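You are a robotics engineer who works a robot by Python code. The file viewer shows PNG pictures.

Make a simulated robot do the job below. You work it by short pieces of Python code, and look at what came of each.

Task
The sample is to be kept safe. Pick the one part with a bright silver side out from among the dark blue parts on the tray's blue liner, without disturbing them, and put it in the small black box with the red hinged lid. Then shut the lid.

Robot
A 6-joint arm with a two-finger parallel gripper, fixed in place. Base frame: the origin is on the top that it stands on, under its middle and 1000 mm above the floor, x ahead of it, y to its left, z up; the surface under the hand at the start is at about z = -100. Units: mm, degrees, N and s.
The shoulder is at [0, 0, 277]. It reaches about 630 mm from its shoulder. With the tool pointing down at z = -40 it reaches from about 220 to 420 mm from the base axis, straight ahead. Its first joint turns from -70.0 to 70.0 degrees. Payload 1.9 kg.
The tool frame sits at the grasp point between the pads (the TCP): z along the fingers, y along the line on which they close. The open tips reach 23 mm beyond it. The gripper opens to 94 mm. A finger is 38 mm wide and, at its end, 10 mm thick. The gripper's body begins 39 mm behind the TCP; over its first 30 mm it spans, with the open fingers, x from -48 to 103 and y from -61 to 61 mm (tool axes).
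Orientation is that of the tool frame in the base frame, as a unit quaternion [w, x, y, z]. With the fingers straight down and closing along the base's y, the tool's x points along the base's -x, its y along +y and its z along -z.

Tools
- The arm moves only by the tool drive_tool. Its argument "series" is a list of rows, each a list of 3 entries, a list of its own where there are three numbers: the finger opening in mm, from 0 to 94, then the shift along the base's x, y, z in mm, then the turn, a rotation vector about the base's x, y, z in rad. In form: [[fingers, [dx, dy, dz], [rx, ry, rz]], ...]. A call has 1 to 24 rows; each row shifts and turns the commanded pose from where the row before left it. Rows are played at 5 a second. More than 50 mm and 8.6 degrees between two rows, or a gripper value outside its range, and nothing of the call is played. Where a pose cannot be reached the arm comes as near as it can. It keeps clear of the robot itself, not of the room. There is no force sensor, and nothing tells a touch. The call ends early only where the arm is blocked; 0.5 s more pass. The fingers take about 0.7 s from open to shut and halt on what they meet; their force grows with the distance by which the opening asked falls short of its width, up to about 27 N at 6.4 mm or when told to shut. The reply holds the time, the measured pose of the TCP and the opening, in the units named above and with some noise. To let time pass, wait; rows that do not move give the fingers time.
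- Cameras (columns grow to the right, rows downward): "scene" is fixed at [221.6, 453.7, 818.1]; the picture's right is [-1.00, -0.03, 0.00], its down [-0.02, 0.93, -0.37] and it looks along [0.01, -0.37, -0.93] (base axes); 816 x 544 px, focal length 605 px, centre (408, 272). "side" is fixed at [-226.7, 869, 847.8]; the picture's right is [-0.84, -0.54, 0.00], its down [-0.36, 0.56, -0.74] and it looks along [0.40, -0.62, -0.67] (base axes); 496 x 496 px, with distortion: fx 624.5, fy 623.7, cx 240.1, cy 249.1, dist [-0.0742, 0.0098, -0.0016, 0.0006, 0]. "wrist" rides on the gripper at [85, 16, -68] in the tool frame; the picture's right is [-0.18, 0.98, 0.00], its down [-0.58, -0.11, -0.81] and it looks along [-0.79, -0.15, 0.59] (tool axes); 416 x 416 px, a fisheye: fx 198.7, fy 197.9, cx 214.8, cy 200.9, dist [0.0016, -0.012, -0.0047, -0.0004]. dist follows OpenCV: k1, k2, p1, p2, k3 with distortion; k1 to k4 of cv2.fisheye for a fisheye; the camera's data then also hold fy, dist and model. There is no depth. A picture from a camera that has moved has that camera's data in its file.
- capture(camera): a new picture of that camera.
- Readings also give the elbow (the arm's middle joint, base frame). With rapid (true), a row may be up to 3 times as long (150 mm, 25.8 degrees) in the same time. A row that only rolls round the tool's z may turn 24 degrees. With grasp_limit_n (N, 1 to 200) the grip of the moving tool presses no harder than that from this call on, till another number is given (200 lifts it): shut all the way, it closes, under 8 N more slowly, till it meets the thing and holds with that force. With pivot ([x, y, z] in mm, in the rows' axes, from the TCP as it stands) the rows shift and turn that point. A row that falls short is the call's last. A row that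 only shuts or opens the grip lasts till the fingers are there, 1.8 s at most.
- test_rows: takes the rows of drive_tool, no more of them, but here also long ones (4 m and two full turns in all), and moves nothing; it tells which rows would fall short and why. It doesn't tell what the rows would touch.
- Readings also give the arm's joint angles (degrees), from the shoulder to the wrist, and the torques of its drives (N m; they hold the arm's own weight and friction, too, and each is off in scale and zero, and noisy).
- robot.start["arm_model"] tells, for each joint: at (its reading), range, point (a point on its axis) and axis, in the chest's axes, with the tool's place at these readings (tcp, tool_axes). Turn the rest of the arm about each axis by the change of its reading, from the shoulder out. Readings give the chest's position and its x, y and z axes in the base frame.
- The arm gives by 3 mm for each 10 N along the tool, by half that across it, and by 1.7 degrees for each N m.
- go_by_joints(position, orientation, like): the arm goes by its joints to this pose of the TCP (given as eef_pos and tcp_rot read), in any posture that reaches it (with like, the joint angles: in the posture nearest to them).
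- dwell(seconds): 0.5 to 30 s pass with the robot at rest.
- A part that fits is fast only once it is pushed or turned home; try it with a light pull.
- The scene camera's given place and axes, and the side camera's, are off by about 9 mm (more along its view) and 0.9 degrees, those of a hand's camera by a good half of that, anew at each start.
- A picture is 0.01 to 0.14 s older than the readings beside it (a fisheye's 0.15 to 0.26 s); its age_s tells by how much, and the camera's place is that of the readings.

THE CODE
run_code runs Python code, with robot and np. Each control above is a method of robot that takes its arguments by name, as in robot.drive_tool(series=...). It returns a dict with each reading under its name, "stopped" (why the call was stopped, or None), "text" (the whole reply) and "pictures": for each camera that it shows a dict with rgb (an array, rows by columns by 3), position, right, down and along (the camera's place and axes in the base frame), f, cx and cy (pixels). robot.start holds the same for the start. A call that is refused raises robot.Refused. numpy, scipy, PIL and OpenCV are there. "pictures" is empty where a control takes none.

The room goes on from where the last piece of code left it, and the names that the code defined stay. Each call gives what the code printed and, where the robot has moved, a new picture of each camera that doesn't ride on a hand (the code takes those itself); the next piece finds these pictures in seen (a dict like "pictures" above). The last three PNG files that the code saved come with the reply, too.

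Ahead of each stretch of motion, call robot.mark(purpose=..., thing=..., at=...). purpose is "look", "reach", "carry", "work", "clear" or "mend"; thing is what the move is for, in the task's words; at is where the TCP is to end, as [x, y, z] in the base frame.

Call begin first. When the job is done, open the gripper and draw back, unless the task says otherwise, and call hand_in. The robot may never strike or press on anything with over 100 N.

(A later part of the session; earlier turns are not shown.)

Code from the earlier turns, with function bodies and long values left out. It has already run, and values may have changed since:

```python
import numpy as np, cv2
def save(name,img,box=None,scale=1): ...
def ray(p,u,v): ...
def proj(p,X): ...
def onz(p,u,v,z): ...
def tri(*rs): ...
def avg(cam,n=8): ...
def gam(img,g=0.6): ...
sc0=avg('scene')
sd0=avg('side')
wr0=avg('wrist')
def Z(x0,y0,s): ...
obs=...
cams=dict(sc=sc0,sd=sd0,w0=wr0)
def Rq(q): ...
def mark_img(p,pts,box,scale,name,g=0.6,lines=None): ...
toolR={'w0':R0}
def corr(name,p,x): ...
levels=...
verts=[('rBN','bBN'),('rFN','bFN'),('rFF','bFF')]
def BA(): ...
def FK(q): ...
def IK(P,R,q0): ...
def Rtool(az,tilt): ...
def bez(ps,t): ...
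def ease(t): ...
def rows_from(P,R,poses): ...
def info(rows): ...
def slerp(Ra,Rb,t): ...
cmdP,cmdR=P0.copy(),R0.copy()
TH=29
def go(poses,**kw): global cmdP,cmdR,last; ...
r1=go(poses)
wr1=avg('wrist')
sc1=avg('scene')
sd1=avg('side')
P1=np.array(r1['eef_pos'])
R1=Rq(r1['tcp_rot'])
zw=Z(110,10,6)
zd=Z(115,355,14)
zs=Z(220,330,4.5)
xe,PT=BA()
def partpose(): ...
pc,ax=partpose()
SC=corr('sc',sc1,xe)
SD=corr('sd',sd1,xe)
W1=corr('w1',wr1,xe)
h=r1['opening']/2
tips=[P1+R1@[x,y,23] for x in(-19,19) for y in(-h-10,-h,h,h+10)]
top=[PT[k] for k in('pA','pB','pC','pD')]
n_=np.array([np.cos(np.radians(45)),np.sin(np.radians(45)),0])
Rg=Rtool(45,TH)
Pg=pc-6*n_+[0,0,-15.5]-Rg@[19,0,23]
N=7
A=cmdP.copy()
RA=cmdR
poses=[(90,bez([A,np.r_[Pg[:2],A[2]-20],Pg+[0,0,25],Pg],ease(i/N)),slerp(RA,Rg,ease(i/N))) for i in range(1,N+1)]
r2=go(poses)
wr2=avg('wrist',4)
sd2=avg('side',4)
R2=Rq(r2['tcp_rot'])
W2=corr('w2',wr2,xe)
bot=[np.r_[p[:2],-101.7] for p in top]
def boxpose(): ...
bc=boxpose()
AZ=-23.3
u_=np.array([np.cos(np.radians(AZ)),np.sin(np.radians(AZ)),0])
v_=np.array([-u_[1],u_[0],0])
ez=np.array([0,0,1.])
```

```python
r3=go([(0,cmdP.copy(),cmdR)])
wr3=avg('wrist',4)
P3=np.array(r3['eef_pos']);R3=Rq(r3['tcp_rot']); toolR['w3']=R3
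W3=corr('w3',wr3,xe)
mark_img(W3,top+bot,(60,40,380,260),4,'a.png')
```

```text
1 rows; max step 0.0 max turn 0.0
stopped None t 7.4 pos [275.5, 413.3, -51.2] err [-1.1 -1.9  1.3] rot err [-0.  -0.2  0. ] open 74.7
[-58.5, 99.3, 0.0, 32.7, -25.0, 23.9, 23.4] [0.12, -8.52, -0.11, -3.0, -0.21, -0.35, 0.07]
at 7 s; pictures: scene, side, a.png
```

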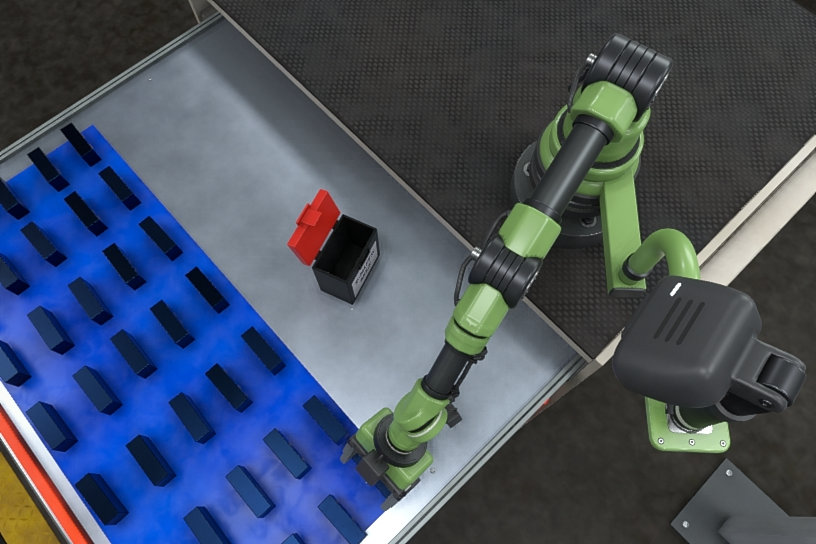

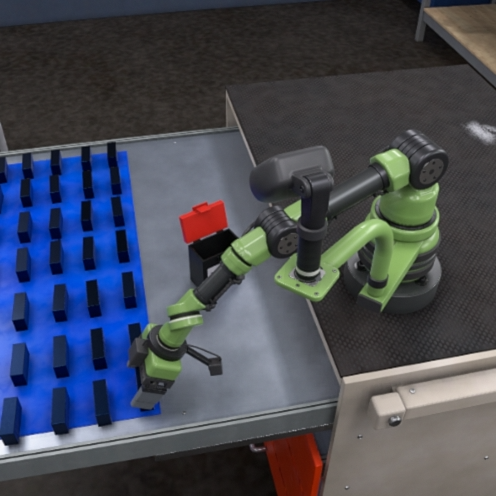

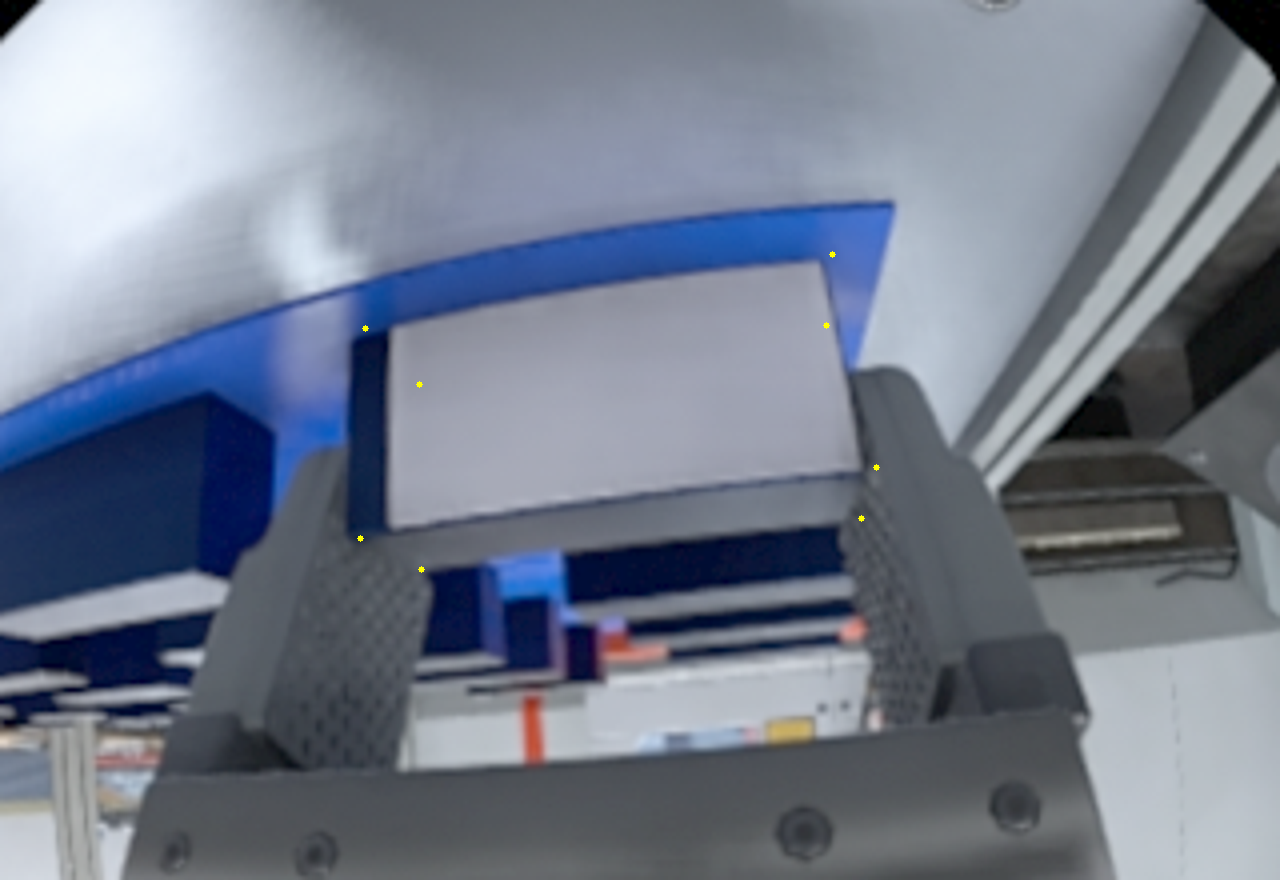

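```python
Tpart=R3.T@(pc-P3); print('part top centre in tool',Tpart)
Tpart[1]=0
Rb=Rtool(AZ,TH)
Phov=bc-2*u_+[0,0,35.4+14]-Rb@Tpart
print(Phov)
N=22; A=cmdP.copy()
poses=[]
for i in range(1,N+1):
    t=ease(i/N)
    p=bez([A,A+[0,0,90],A+[-5,-40,160],Phov-40*u_+55*v_+[0,0,45],Phov],t)
    w=ease(np.clip((t-0.1)/0.9,0,1))
    poses.append((0,p,Rtool(45+(AZ-45)*w,TH)))
q=r3['joint angles']
for g,p,r in poses:
    q,e=IK(p,r,q); print(p,q,round(e,1))
rows=rows_from(cmdP,cmdR,poses); info(rows)
print(robot.test_rows(series=rows)['text'])
```

```text
part top centre in tool [ 5.   0.6 14.5]
[334.6 101.2  61.9]
[276.6 415.2 -50.3] [-58.5 100.5   0.   29.4 -23.7  26.3  21. ] 0.0
[276.6 415.1 -44.2] [-58.5  98.1   0.   33.2 -24.4  24.7  22.5] 0.0
[276.6 414.5 -34.6] [-58.5  94.8   0.   38.2 -25.3  22.8  24.6] 0.0
[276.5 413.1 -22.2] [-58.4  90.9   0.   43.9 -26.5  20.9  26.7] 0.0
[276.6 410.   -7.7] [-58.2  86.6   0.   49.9 -28.2  19.   29.6] 0.0
[276.9 404.6   8.1] [-58.   82.1   0.   56.1 -32.2  17.6  35.3] 0.0
[277.6 395.9  24.3] [-57.8  77.5   0.   62.5 -38.8  16.9  44.6] 0.0
[279.  383.2  40. ] [-57.5  72.9   0.   68.9 -47.6  17.1  56.7] 0.0
[281.4 366.1  54.5] [-56.9  68.4   0.   75.3 -56.8  18.1  69.9] 0.0
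[284.7 344.5  67. ] [-55.9  64.3   0.   81.6 -65.   19.9  82.4] 0.0
[289.1 318.7  77. ] [-54.4  60.7   0.   87.6 -71.3  22.1  93.2] 0.0
[294.4 289.6  84.2] [-52.3  57.6   0.   93.2 -76.3  24.  102.6] 0.0
[300.5 258.7  88.4] [-49.5  55.2   0.   98.1 -80.5  25.5 110.8] 0.0
[306.8 227.5  89.7] [-46.1  53.6   0.  102.3 -84.6  26.5 118. ] 0.0
[313.1 197.7  88.6] [-42.4  52.8   0.  105.7 -88.9  26.9 124.6] 0.0
[319.  170.9  85.4] [-38.7  52.6   0.  108.2 -93.5  27.  130.5] 0.0
[324.  148.1  80.8] [-35.2  53.    0.  109.9 -98.4  27.  135.8] 0.0
[328.1 130.   75.5] [ -32.3   53.7    0.   111.  -103.4   26.8  140.4] 0.0
[331.1 116.7  70.4] [ -30.    54.5    0.   111.6 -108.    26.8  144.3] 0.0
[333.1 107.8  66. ] [ -28.4   55.3    0.   112.  -111.8   26.8  147.2] 0.0
[334.2 102.8  63. ] [ -27.4   55.8    0.   112.1 -114.3   26.8  149. ] 0.0
[334.6 101.2  61.9] [ -27.1   56.     0.   112.2 -115.2   26.8  149.7] 0.0
22 rows; max step 31.9 max turn 7.7
every row is in reach
at 7 s; pictures: scene, side
```

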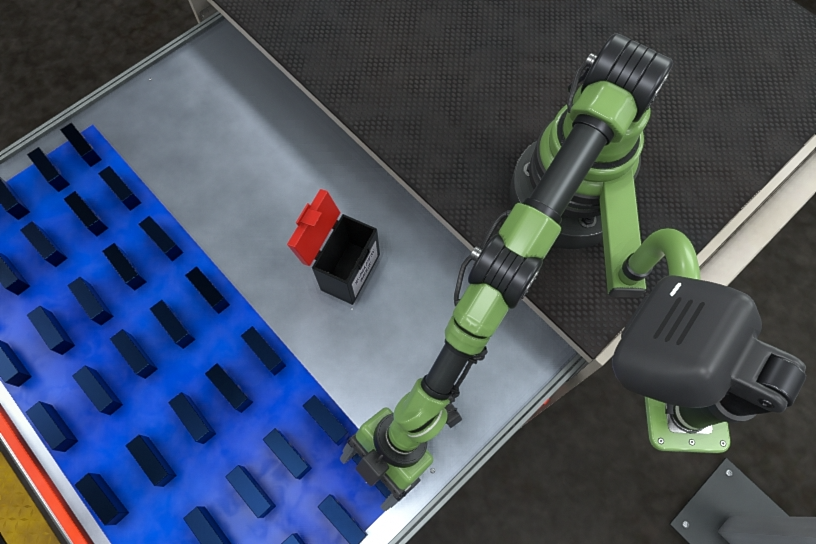

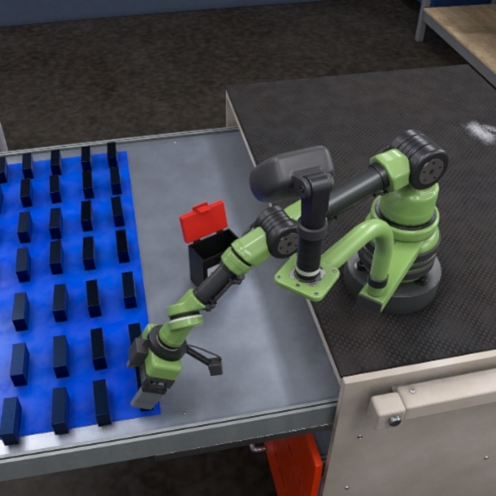

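```python
robot.mark(purpose='carry',thing='the part with a bright silver side, to the small black box',at=[float(v) for v in Phov-[0,0,32]])
r4=go(poses)
wr4=avg('wrist',6); sd4=avg('side',6); sc4=avg('scene',4)
P4=np.array(r4['eef_pos']);R4=Rq(r4['tcp_rot']); toolR['w4']=R4
W4=corr('w4',wr4,xe)
rim=[PT[k] for k in('rBF','rFF','rFN','rBN','liF','liN','lbF','lbN')]
mark_img(W4,rim,(60,20,380,260),4,'a.png')
save('b.png',gam(sd4['rgb']),(155,150,275,305),7)
save('c.png',gam(sc4['rgb']),(265,150,425,315),6)
```

```text
22 rows; max step 31.9 max turn 7.7
stopped None t 12.2 pos [334.8, 99.5, 62.6] err [ 0.2 -1.7  0.7] rot err [-0.1 -0.1  0.2] open 74.7
[-26.9, 55.8, 0.0, 112.6, -116.1, 26.9, 150.1] [0.47, -7.34, -0.13, -1.08, -0.23, 0.35, 0.06]
at 12 s; pictures: scene, side, a.png, b.png, c.png
```

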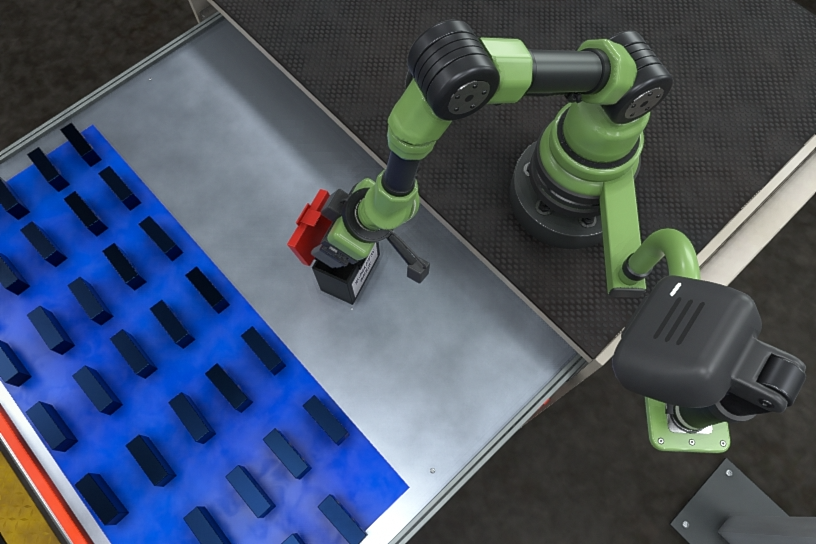

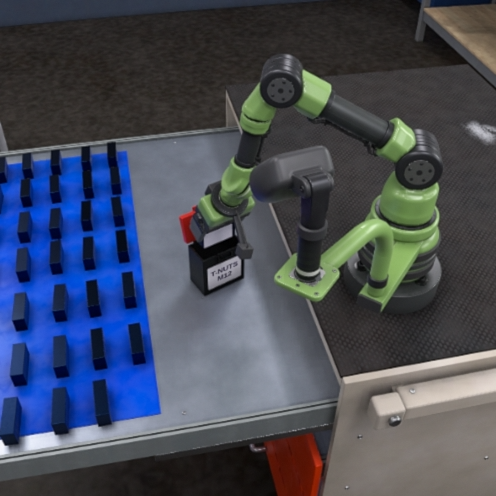

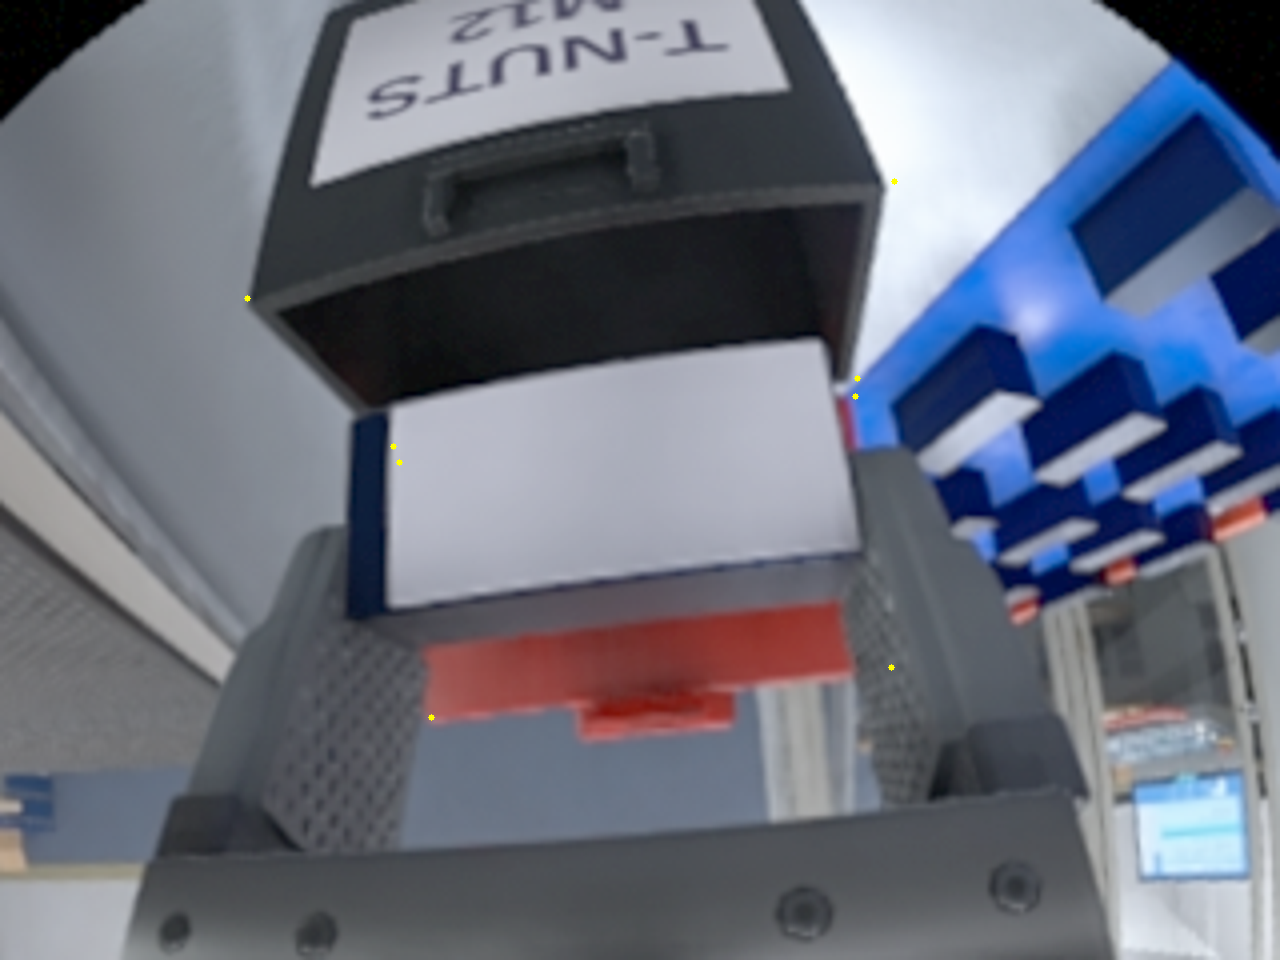

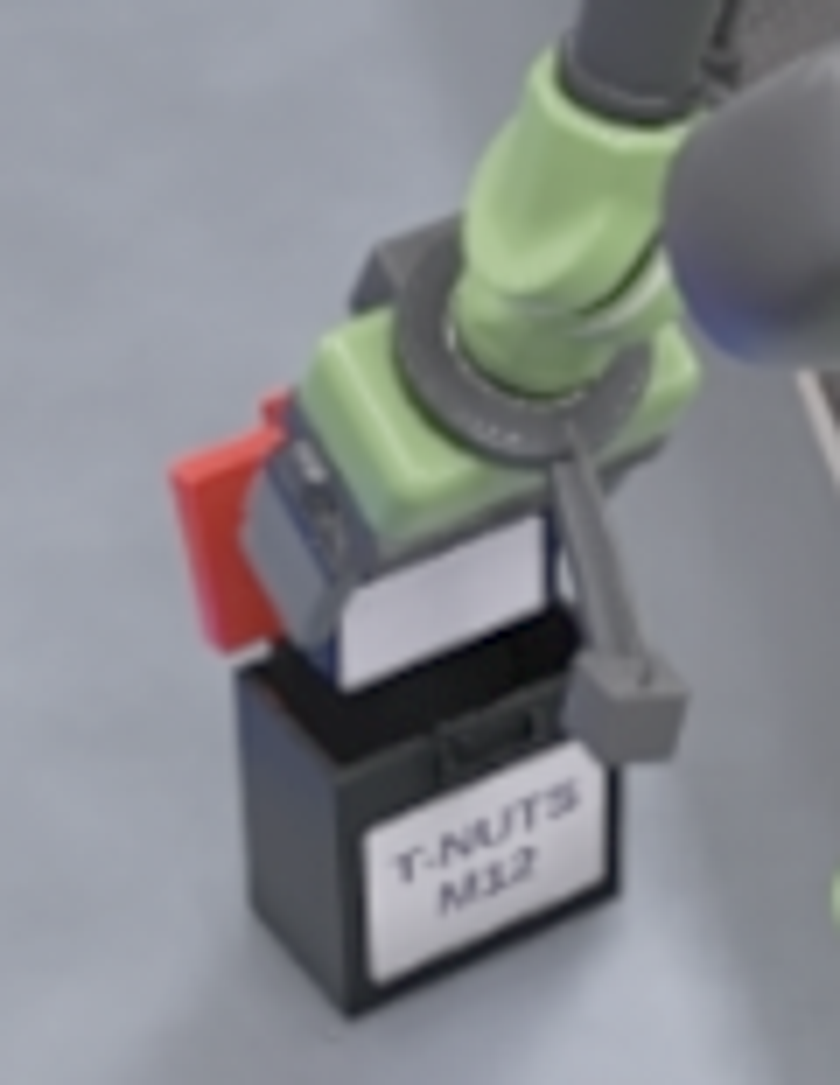

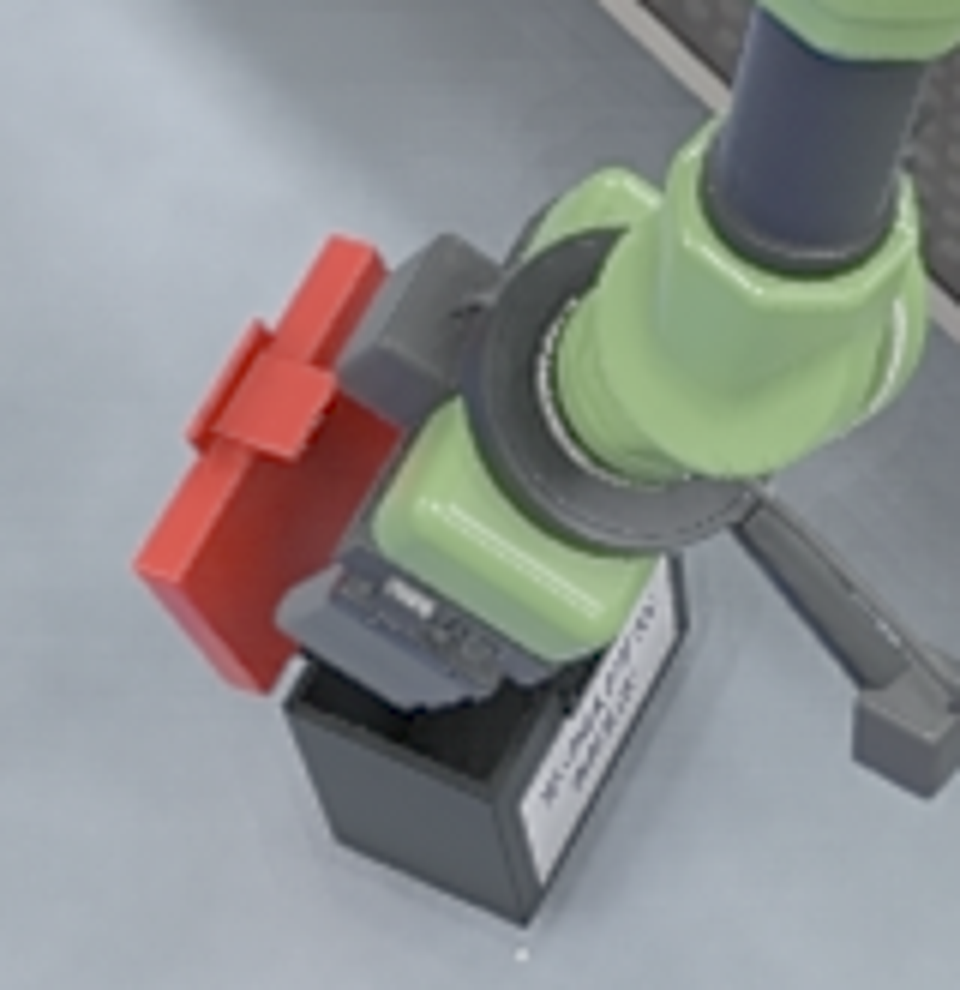

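```python
cams['w4']=wr4
zw=Z(60,20,4)
for k,uv in dict(rFF=(249,304),rFN=(884,183),rBN=(849,378),liF=(429,722)).items(): obs[k]['w4']=zw(*uv)
import io,contextlib
with contextlib.redirect_stdout(io.StringIO()) as f_: xe,PT=BA()
print(f_.getvalue()[:1100])
bc=boxpose()
W4=corr('w4',wr4,xe)
def B(X): return np.array([(X-bc)@u_,(X-bc)@v_,X[2]-bc[2]])
for k,uv in dict(oFF=(249,304),oFN=(884,183),iFF=(277,314),iFN=(863,203),oBN=(849,378),oS=(357,415),iS=(385,407)).items(): print(k,B(onz(W4,*zw(*uv),bc[2])))
print('tcp',B(P4),'part top',B(P4+R4@Tpart),'finger low',B(P4+R4@[19,0,23]))
for k in('liF','liN','loF','loN','lbF','lbN'): print(k,B(PT[k]))
SC=corr('sc',sc0,xe); SD=corr('sd',sd0,xe); W0=corr('w0',wr0,xe)
zs=Z(275,180,8); zd=Z(165,190,9); z0=Z(245,30,8)
for k,o in dict(hookF=((372,262),(418,162),(487,700)),hookN=((315,370),(325,208),(575,748)),liftF=((263,187),(375,107),None),liftN=((168,345),(245,160),None)).items():
    rs=[ray(SC,*zs(*o[0])),ray(SD,*zd(*o[1]))]+([ray(W0,*z0(*o[2]))] if o[2] else [])
    X,e=tri(*rs); print(k,B(X),e)
for k,uv in dict(iBF=(553,300),iFF=(787,402),iFN=(568,800),iBN=(327,692)).items(): print(k,B(onz(SC,*zs(*uv),bc[2])))
```

```text
cost 26.89224405217928 229
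[6.19, 8.47, 12.69, -0.07, -0.04, 0.76, 0.55, -0.74, -2.78, 0.06, 0.19, 0.47, 1.32, 2.0, -2.96, 0.52, -0.18, -0.21]
rBF [345.5  42.8  -2.2] [0.9 0.9 1.1]
rFF [292.4  65.3  -2.3] [0.7 0.8 0.9]
rFN [331.  154.7  -2.5] [0.9 0.6 0.9]
rBN [384.4 132.   -3.1] [1.  0.7 0.9]
bBN [ 384.8  132.2 -101.2] [1.  0.8 1.3]
bFN [ 331.2  154.9 -101.4] [0.9 0.7 1.3]
bFF [ 292.4   65.5 -101.8] [0.8 0.8 1.3]
liF [363.1  34.9  55.4] [0.7 0.8 0.7]
loF [373.4  29.8  52.8] [0.9 0.9 1.1]
liN [401.1 125.5  54.6] [0.9 0.8 1. ]
loN [412.9 120.8  52.6] [0.9 0.8 1.1]
lbF [349.2  40.8  -0.1] [0.9 0.9 1.2]
lbN [387.9 130.6  -0.4] [1.  0.9 1.3]
pA [294.2 380.8 -65.8] [0.9 0.7 1.1]
pB [310.1 396.9 -65.7] [1.  0.8 1. ]
pC [257.7 448.9 -65.6] [0.8 1.  1. ]
pD [242.4 432.6 -66.5] [0.7 0.9 1. ]
lin [ 227.7  430.3 -101.6] [0.8 0.9 1.2]
lin2 [ 832.1 -172.4 -101.6] [2.9 2.3 1.4]
scr1 [ 748.  -279.1 -101.4] [2.7 2.8 1.4]
scr2 [ 195.4  406.2 -101.5] [0.9 1.  1.3]
scr3 [ 331.8  162.2 -101.1] [1.1 1.  1.4]
pDb [ 242.1  432.5 -100.9] [0.8 0.9 1.2]
n3 [335.3 376.3 -65.8] [1.1 0.7 1. ]
n4 [321.  360.5 -66
[338.4  98.7  -2.5] 97.37466127679339 57.87560935495134 66.5741661551377 -22.98852071900844
oFF [-28.4 -48.9   0. ]
oFN [-29.   48.4   0. ]
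iFF [-23.7 -46.3   0. ]
iFN [-24.6  45.7   0. ]
oBN [28.  48.3  0. ]
oS [ 13.1 -49.3   0. ]
iS [ 12.7 -42.9   0. ]
tcp [-3.6 -0.7 65.1] part top [-0.9 -0.7 50. ] finger low [-9.  -0.7 35.8]
liF [ 47.9 -48.8  58. ]
liN [47.  49.4 57.1]
loF [ 59.5 -49.4  55.3]
loN [59.7 49.8 55.1]
lbF [ 32.9 -48.9   2.4]
lbN [32.9 48.9  2.1]
hookF [ 35.  -11.2  66.8] [1.0, 0.5, 0.7]
hookN [36.1 12.  64.7] [0.9, 1.2, 1.6]
liftF [ 62.4 -17.2  62.2] [0.3, 0.3]
liftN [62.5 17.2 61.6] [0.1, 0.1]
iBF [ 25.1 -44.9   0. ]
iFF [-25.1 -45.    0. ]
iFN [-25.3  44.7   0. ]
iBN [25.1 45.   0. ]
at 12 s; pictures: none, as the robot has not moved
```

```python
A=cmdP.copy(); D=0.7*v_+0.3*u_+np.array([0,0,-34.5])
N=6
poses=[(0,A+D*ease(i/N),cmdR) for i in range(1,N+1)]
robot.mark(purpose='carry',thing='the part with a bright silver side, into the small black box',at=[float(v) for v in A+D])
r5=go(poses)
wr5=avg('wrist',4); sd5=avg('side',4)
P5=np.array(r5['eef_pos']);R5=Rq(r5['tcp_rot']); toolR['w5']=R5
W5=corr('w5',wr5,xe)
print('tcp',B(P5),'part top',B(P5+R5@Tpart),'finger low',B(P5+R5@[19,0,23]))
rim=[PT[k] for k in('rBF','rFF','rFN','rBN','liF','liN')]
mark_img(W5,rim,(60,20,380,260),4,'a.png')
save('b.png',gam(sd5['rgb']),(155,170,275,305),7)
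```

```text
6 rows; max step 8.3 max turn 0.0
stopped None t 13.7 pos [334.0, 100.5, 28.8] err [-1.1 -1.2  1.4] rot err [-0.1 -0.1  0.2] open 74.7
[-27.1, 63.0, 0.0, 109.5, -125.0, 28.9, 159.0] [-0.15, -6.07, -0.06, -0.97, -0.06, 0.32, 0.01]
tcp [-4.7 -0.1 31.3] part top [-2.  -0.1 16.2] finger low [-10.1  -0.1   2. ]
at 14 s; pictures: scene, side, a.png, b.png
```

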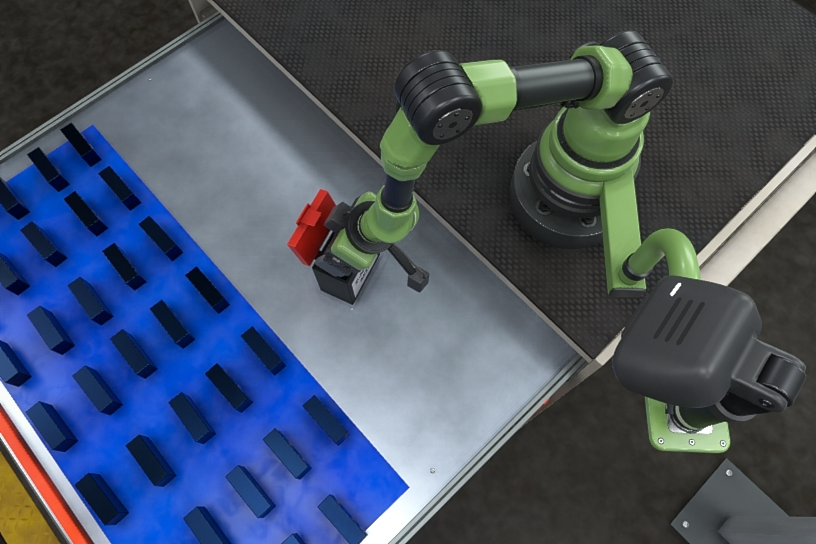

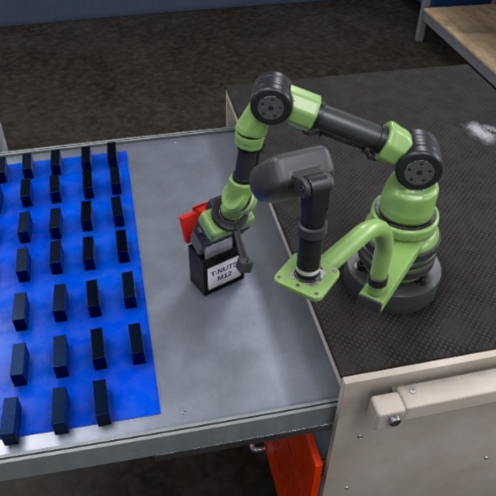

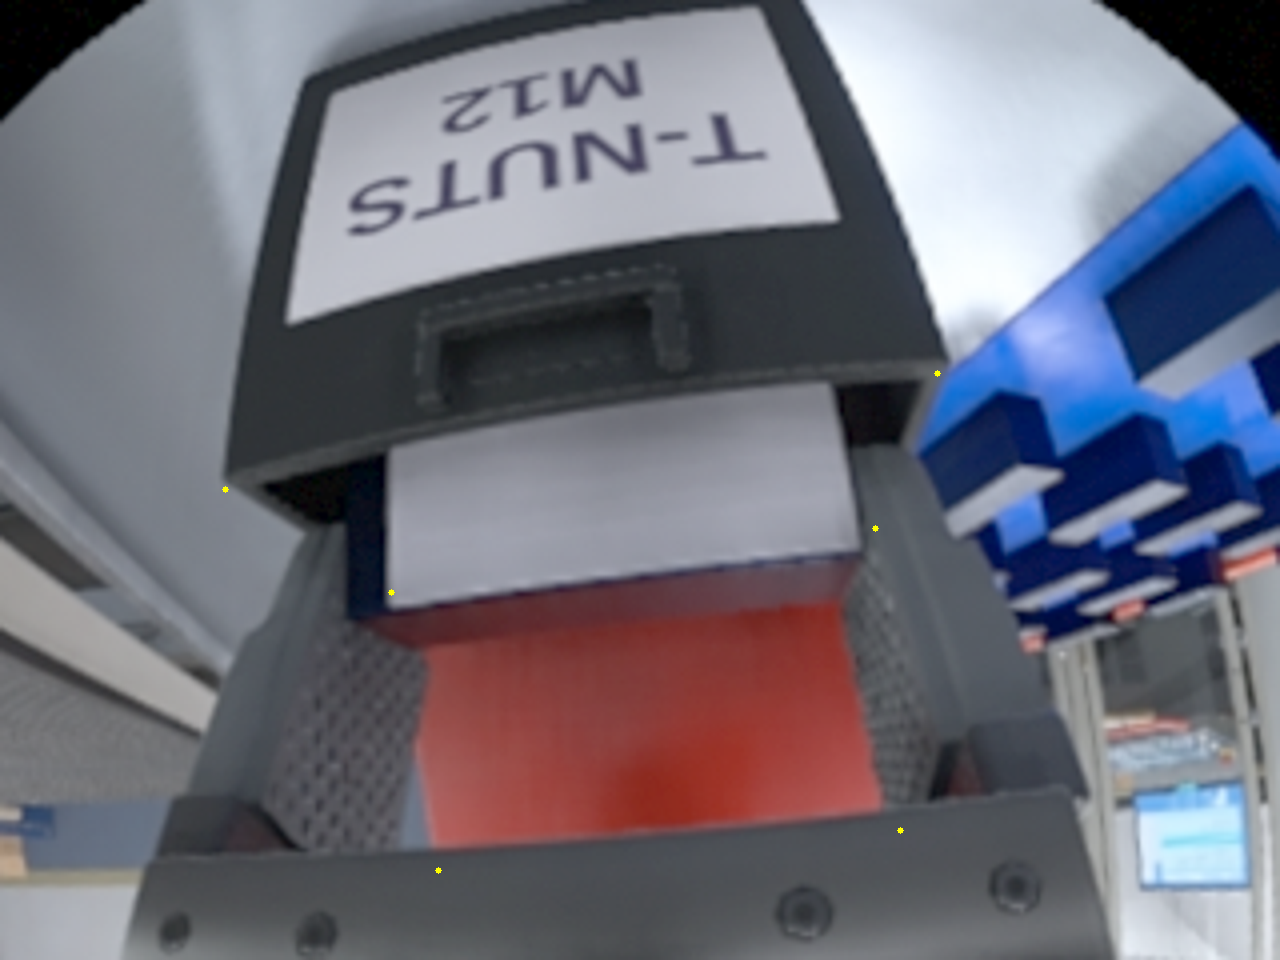

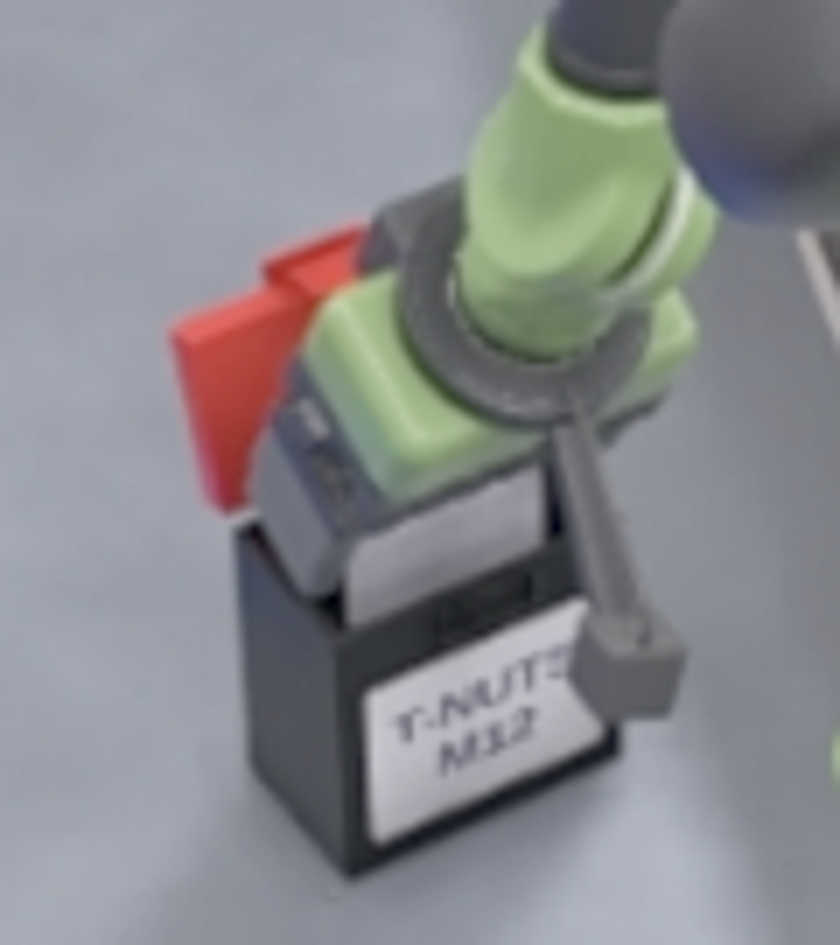

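```python
robot.mark(purpose='clear',thing='the part with a bright silver side, let go in the box',at=[float(v) for v in cmdP])
r6=go([(80,cmdP.copy(),cmdR)])
wr6=avg('wrist',3); sd6=avg('side',3); sc6=avg('scene',3)
save('a.png',gam(wr6['rgb']),(60,20,380,260),3)
save('b.png',gam(sd6['rgb']),(155,170,275,305),6)
save('c.png',gam(sc6['rgb']),(265,150,425,315),5)
```

```text
1 rows; max step 0.0 max turn 0.0
stopped None t 14.3 pos [333.9, 100.5, 29.1] err [-1.2 -1.2  1.7] rot err [-0.2 -0.2  0.4] open 79.7
[-27.1, 63.0, 0.0, 109.5, -124.5, 29.0, 158.4] [-0.15, -4.7, -0.09, -0.56, 0.11, 0.07, 0.09]
at 14 s; pictures: scene, side, a.png, b.png, c.png
```

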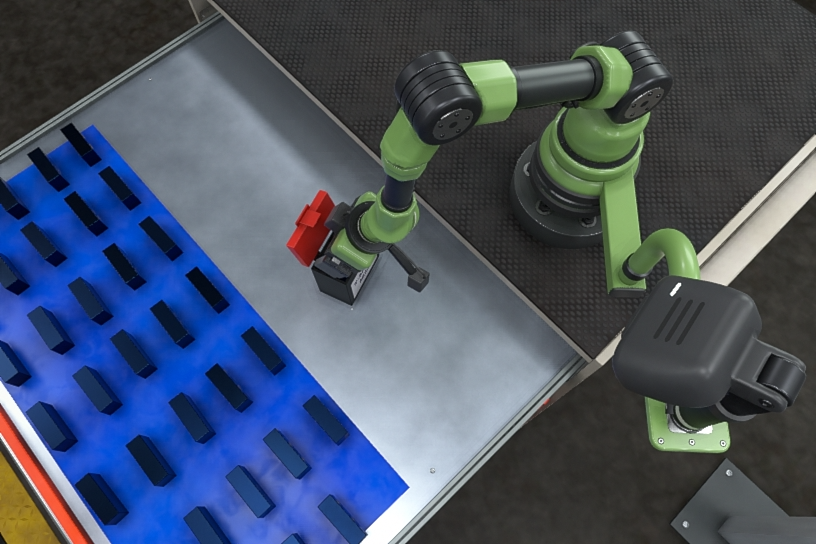

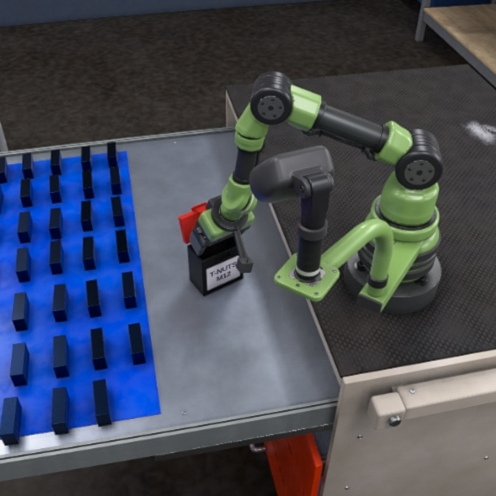

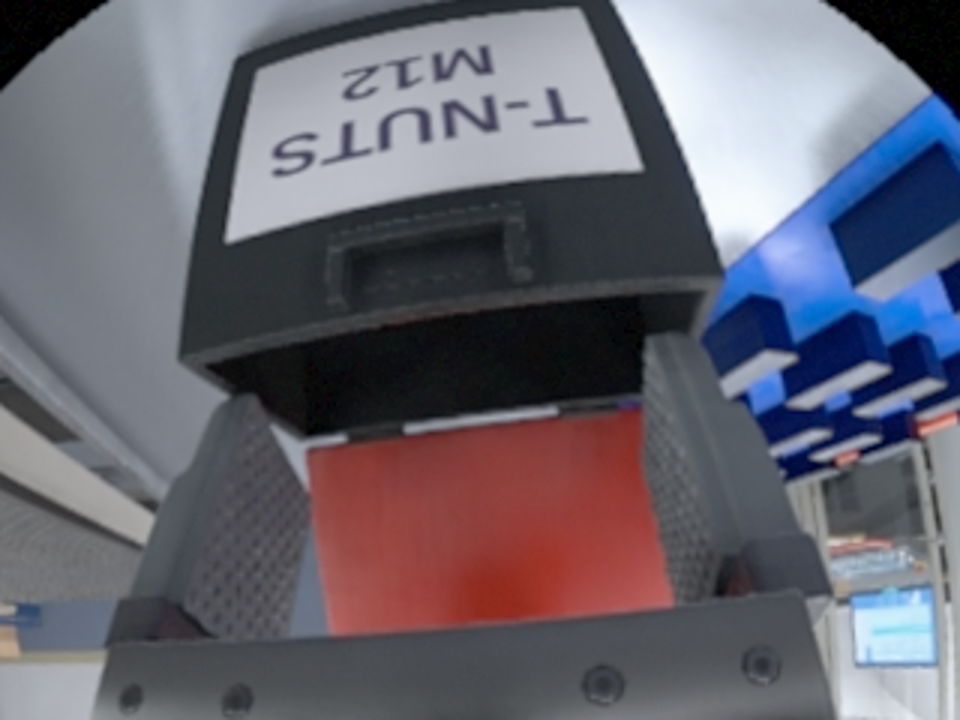

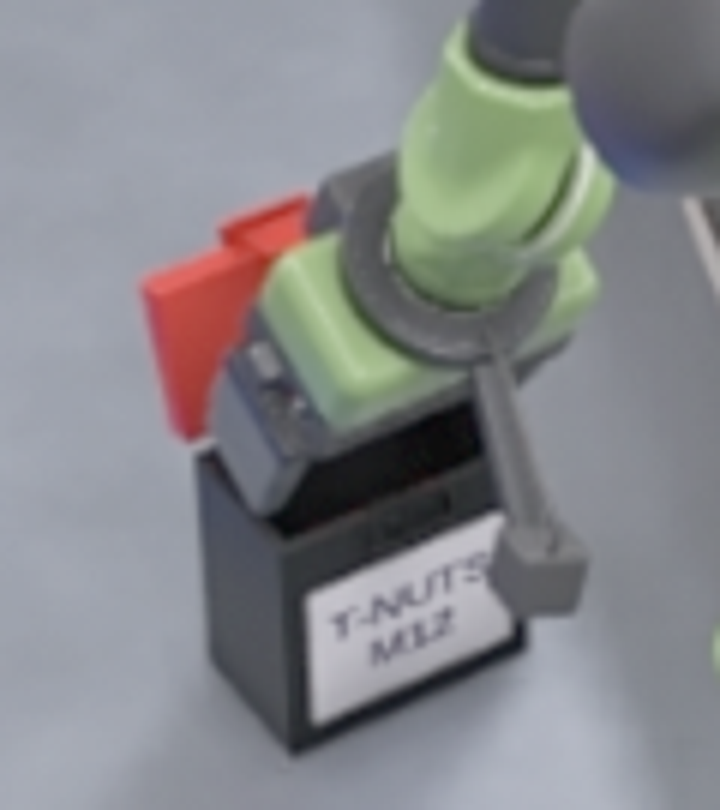

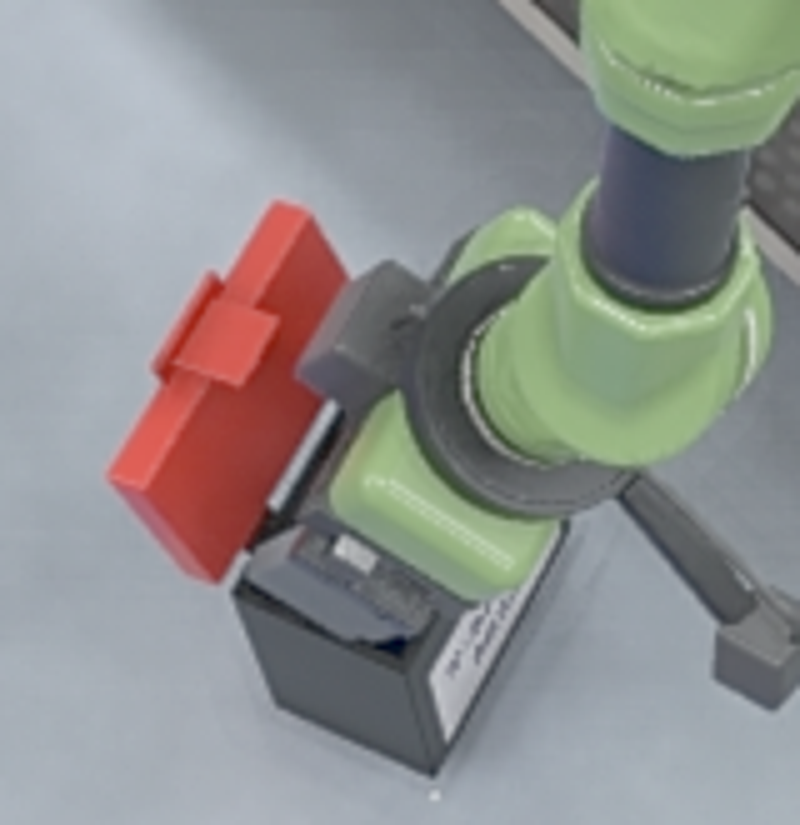

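```python
def shift(i0,i1,c,r=5):
    x,y=int(round(c[0])),int(round(c[1])); S=8
    a=cv2.resize(i0[y-r:y+r+1,x-r:x+r+1],None,fx=S,fy=S,interpolation=cv2.INTER_CUBIC)
    b=cv2.resize(i1[y-r-4:y+r+5,x-r-4:x+r+5],None,fx=S,fy=S,interpolation=cv2.INTER_CUBIC)
    m=cv2.matchTemplate(b,a,cv2.TM_CCOEFF_NORMED); _,sc_,_,l=cv2.minMaxLoc(m)
    return np.array(l)/S-4,sc_
for k in('bBN','bFN','loN','loF','lbN'):
    d1,s1=shift(sc0['rgb'],sc6['rgb'],obs[k]['sc'],4); d2,s2=shift(sd0['rgb'],sd6['rgb'],obs[k]['sd'],4)
    X0=onz(SC,*obs[k]['sc'],PT[k][2]); X1=onz(SC,*(np.array(obs[k]['sc'])+d1),PT[k][2])
    Y0=onz(SD,*obs[k]['sd'],PT[k][2]); Y1=onz(SD,*(np.array(obs[k]['sd'])+d2),PT[k][2])
    print(k,B(X1)-B(X0),round(s1,2),B(Y1)-B(Y0),round(s2,2))
def Wd(u,v,z): return bc+u*u_+v*v_+z*ez
lidpts=np.array([[34.4,2],[41,30],[49,57.5],[36.5,63],[36.5,67],[50,62],[64,62],[61.3,55],[53,28],[46,-1]])
def clear2d(p,r):
    out=[]
    for (x0,x1,z0_,z1) in[(-19,19,-39,23),(-48,28,-69,-39),(65,103,-90,-45)]:
        d=[]
        for q in lidpts:
            l=r.T@(Wd(q[0],0,q[1])-p); d.append(np.hypot(max(x0-l[0],0,l[0]-x1),max(z0_-l[2],0,l[2]-z1)))
        out.append(round(min(d),1))
    return out
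A=cmdP.copy(); Rv=Rtool(AZ,0)
Pback=Wd(61.3+19+7,0,46+23)
N=16; poses=[]; q=r6['joint angles']
for i in range(1,N+1):
    t=ease(i/N)*0.6+0.4*i/N
    p=bez([A,A+[0,0,75],Wd(-5,0,135),Wd(100,0,140),Pback+6*u_+[0,0,35],Pback],t)
    r=Rtool(AZ,TH*(1-ease(np.clip((t-0.1)/0.75,0,1))))
    g=80-40*np.clip((t-0.12)/0.4,0,1)
    poses.append((g,p,r)); q,e=IK(p,r,q); print(round(g),B(p),[float(c) for c in clear2d(p,r)],q,round(e,1))
rows=rows_from(cmdP,cmdR,poses); info(rows)
print(robot.test_rows(series=rows)['text'])
```

```text
bBN [0.7 1.8 0. ] 1.0 [ 0.7  1.8 -0. ] 1.0
bFN [ 0.4  1.8 -0. ] 0.98 [0.4 1.9 0. ] 1.0
loN [0.4 1.7 0. ] 1.0 [0.6 1.7 0. ] 1.0
loF [-0.   1.6 -0. ] 0.99 [15.3 -1.6  0. ] 0.29
lbN [0.3 1.7 0. ] 0.96 [0.1 2.3 0. ] 0.9
80 [-4.1  1.5 41.4] [17.4, 36.3, 120.1] [ -27.2   61.     0.   109.9 -121.2   28.   155.6] 0.0
80 [-3.8  1.4 55.9] [19.7, 48.8, 119.0] [ -27.1   57.9    0.   111.2 -117.3   27.2  151.8] 0.0
79 [-2.4  1.3 71.6] [11.4, 61.8, 118.2] [ -26.8   54.6    0.   112.1 -111.8   26.1  146.1] 0.0
73 [ 1.2  1.1 87. ] [11.5, 73.1, 117.6] [ -25.8   51.4    0.   111.8 -102.    24.   135.9] 0.0
66 [  7.9   0.9 100.6] [19.6, 81.6, 116.3] [-24.   48.9   0.  109.7 -85.   21.7 117.9] 0.0
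58 [ 18.1   0.7 111.3] [25.0, 87.0, 113.7] [-21.4  47.6   0.  105.5 -60.8  21.6  91.1] 0.0
50 [ 31.3   0.5 118.5] [27.6, 89.6, 109.9] [-18.4  48.    0.   99.1 -38.5  26.1  63.6] 0.0
42 [ 46.2   0.3 121.7] [28.2, 90.1, 105.3] [-15.4  50.1   0.   91.  -25.4  34.4  43.7] 0.0
40 [ 60.8   0.2 120.9] [29.7, 88.8, 100.3] [-12.8  53.6   0.   81.9 -19.6  44.1  30.8] 0.0
40 [ 73.2   0.1 116.6] [30.7, 86.4, 94.6] [-10.8  57.8   0.   72.8 -17.7  53.1  22.6] 0.0
40 [ 82.2   0.  109.5] [23.9, 82.2, 87.9] [ -9.5  62.    0.   65.3 -17.3  59.9  17.5] 0.0
40 [ 87.3   0.  100.6] [16.1, 75.9, 79.6] [ -8.8  65.3   0.   60.4 -17.3  63.4  15. ] 0.0
40 [89.3  0.  91.1] [8.8, 67.8, 70.2] [ -8.6  67.3   0.   58.7 -17.1  63.3  14.7] 0.0
40 [89.2  0.  82.1] [6.2, 59.1, 61.4] [ -8.6  68.6   0.   58.4 -16.8  62.1  15.1] 0.0
40 [88.2  0.  74.6] [5.2, 51.6, 54.2] [ -8.7  69.6   0.   58.5 -16.3  60.8  15.6] 0.0
40 [87.3  0.  69. ] [4.3, 46.0, 49.1] [ -8.7  70.3   0.   58.6 -16.   59.7  16. ] 0.0
16 rows; max step 15.8 max turn 4.7
every row is in reach
at 14 s; pictures: scene, side
```

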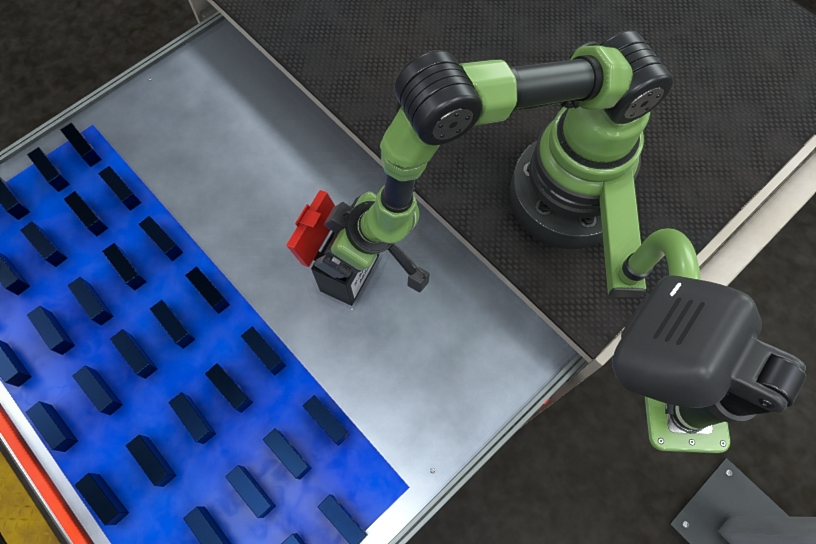

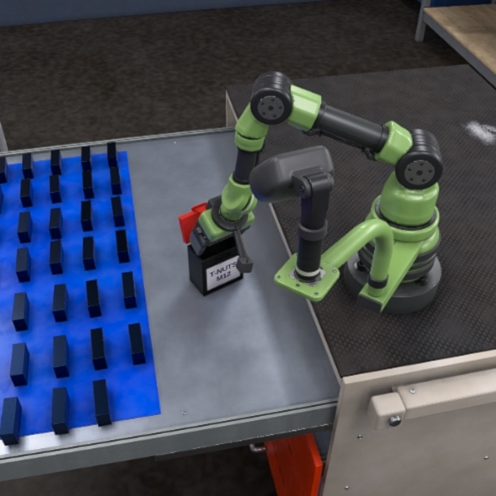

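```python
bc=bc+0.4*u_+1.8*v_
Pback=Wd(89,0,46+23)
N=17; poses=[]; q=r6['joint angles']
for i in range(1,N+1):
    t=ease(i/N)*0.6+0.4*i/N
    p=bez([A,A+[0,0,72]-4*u_,Wd(-10,0,130),Wd(102,0,132),Pback+6*u_+[0,0,35],Pback],t)
    w=np.clip((t-0.03)/0.87,0,1)
    r=Rtool(AZ,TH*(1-(0.75*w+0.25*ease(w))))
    g=80-40*np.clip((t-0.12)/0.4,0,1)
    poses.append((g,p,r)); q,e=IK(p,r,q); print(round(g),B(p),[float(c) for c in clear2d(p,r)],q,round(e,1))
assert min(min(clear2d(p,r)) for g,p,r in poses)>5
robot.mark(purpose='reach',thing='the back of the red hinged lid',at=[float(v) for v in Pback])
r7=go(poses)
wr7=avg('wrist',5); sd7=avg('side',4); sc7=avg('scene',4)
P7=np.array(r7['eef_pos']);R7=Rq(r7['tcp_rot']); toolR['w7']=R7
W7=corr('w7',wr7,xe); print(B(P7))
sh=0.4*u_+1.8*v_
rim=[PT[k]+sh for k in('rBF','rFF','rFN','rBN','liF','liN','loF','loN')]
mark_img(W7,rim,(60,0,380,240),4,'a.png',g=.5)
save('b.png',gam(sd7['rgb']),(140,150,260,305),6)
save('c.png',gam(sc7['rgb'],.5),(240,150,400,315),6)
```

```text
80 [-5.1 -0.3 40.2] [18.4, 35.8, 121.2] [ -27.2   61.3    0.   109.9 -121.6   28.1  156.1] 0.0
80 [-5.5 -0.3 53.1] [22.2, 46.4, 120.5] [ -26.9   58.3    0.   110.8 -116.    26.   151. ] 0.0
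80 [-5.  -0.3 67.1] [16.3, 57.7, 120.3] [ -26.3   55.1    0.   111.2 -107.4   23.5  142.7] 0.0
74 [-2.7 -0.2 81.1] [12.3, 68.1, 120.3] [-25.3  52.2   0.  110.6 -94.5  21.1 129.6] 0.0
68 [ 2.6 -0.2 93.7] [14.8, 76.7, 119.3] [-23.7  49.8   0.  108.8 -76.8  19.9 110.8] 0.0
61 [ 11.2  -0.2 104.1] [20.5, 82.5, 116.6] [-21.7  48.6   0.  105.5 -57.   20.9  88.3] 0.0
53 [ 23.2  -0.1 111.7] [23.7, 85.7, 112.0] [-19.4  48.5   0.  100.7 -40.4  24.5  67.5] 0.0
46 [ 37.4  -0.1 116.2] [24.3, 86.3, 105.8] [-16.9  49.7   0.   94.5 -29.5  30.2  51.3] 0.0
40 [ 52.3  -0.  117.3] [24.0, 85.1, 99.1] [-14.6  52.1   0.   87.4 -23.2  37.   39.6] 0.0
40 [ 66.2  -0.  115.5] [27.0, 82.7, 92.6] [-12.6  55.3   0.   79.9 -20.   44.   31. ] 0.0
40 [ 77.4  -0.  111. ] [24.2, 80.1, 86.4] [-11.1  58.8   0.   72.6 -18.6  50.6  24.7] 0.0
40 [ 85.2  -0.  104.5] [18.6, 76.6, 80.1] [ -9.9  62.3   0.   66.2 -18.   56.2  20.2] 0.0
40 [89.5 -0.  96.8] [13.3, 71.7, 73.6] [ -9.2  65.5   0.   61.1 -17.7  60.4  17.2] 0.0
40 [91.  -0.  88.6] [8.9, 65.4, 66.9] [ -8.7  68.    0.   57.6 -17.4  63.1  15.2] 0.0
40 [90.8 -0.  80.8] [7.8, 57.8, 59.8] [ -8.6  69.5   0.   56.6 -17.1  63.1  14.9] 0.0
40 [89.9 -0.  74.1] [6.9, 51.1, 53.4] [ -8.7  70.4   0.   56.7 -16.7  61.9  15.3] 0.0
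40 [89.  0. 69.] [6.0, 46.0, 48.6] [ -8.8  71.    0.   56.9 -16.4  61.   15.7] 0.0
17 rows; max step 15.0 max turn 2.9
stopped None t 18.1 pos [421.2, 64.5, 67.2] err [ 0.  -0.5  0.7] rot err [-0.  -0.1 -0. ] open 40.2
[-8.7, 70.5, 0.0, 57.7, -16.3, 60.5, 15.8] [-0.15, -7.83, -0.06, -2.48, 0.07, -0.09, 0.07]
[89.2 -0.4 69.7]
at 18 s; pictures: scene, side, a.png, b.png, c.png
```

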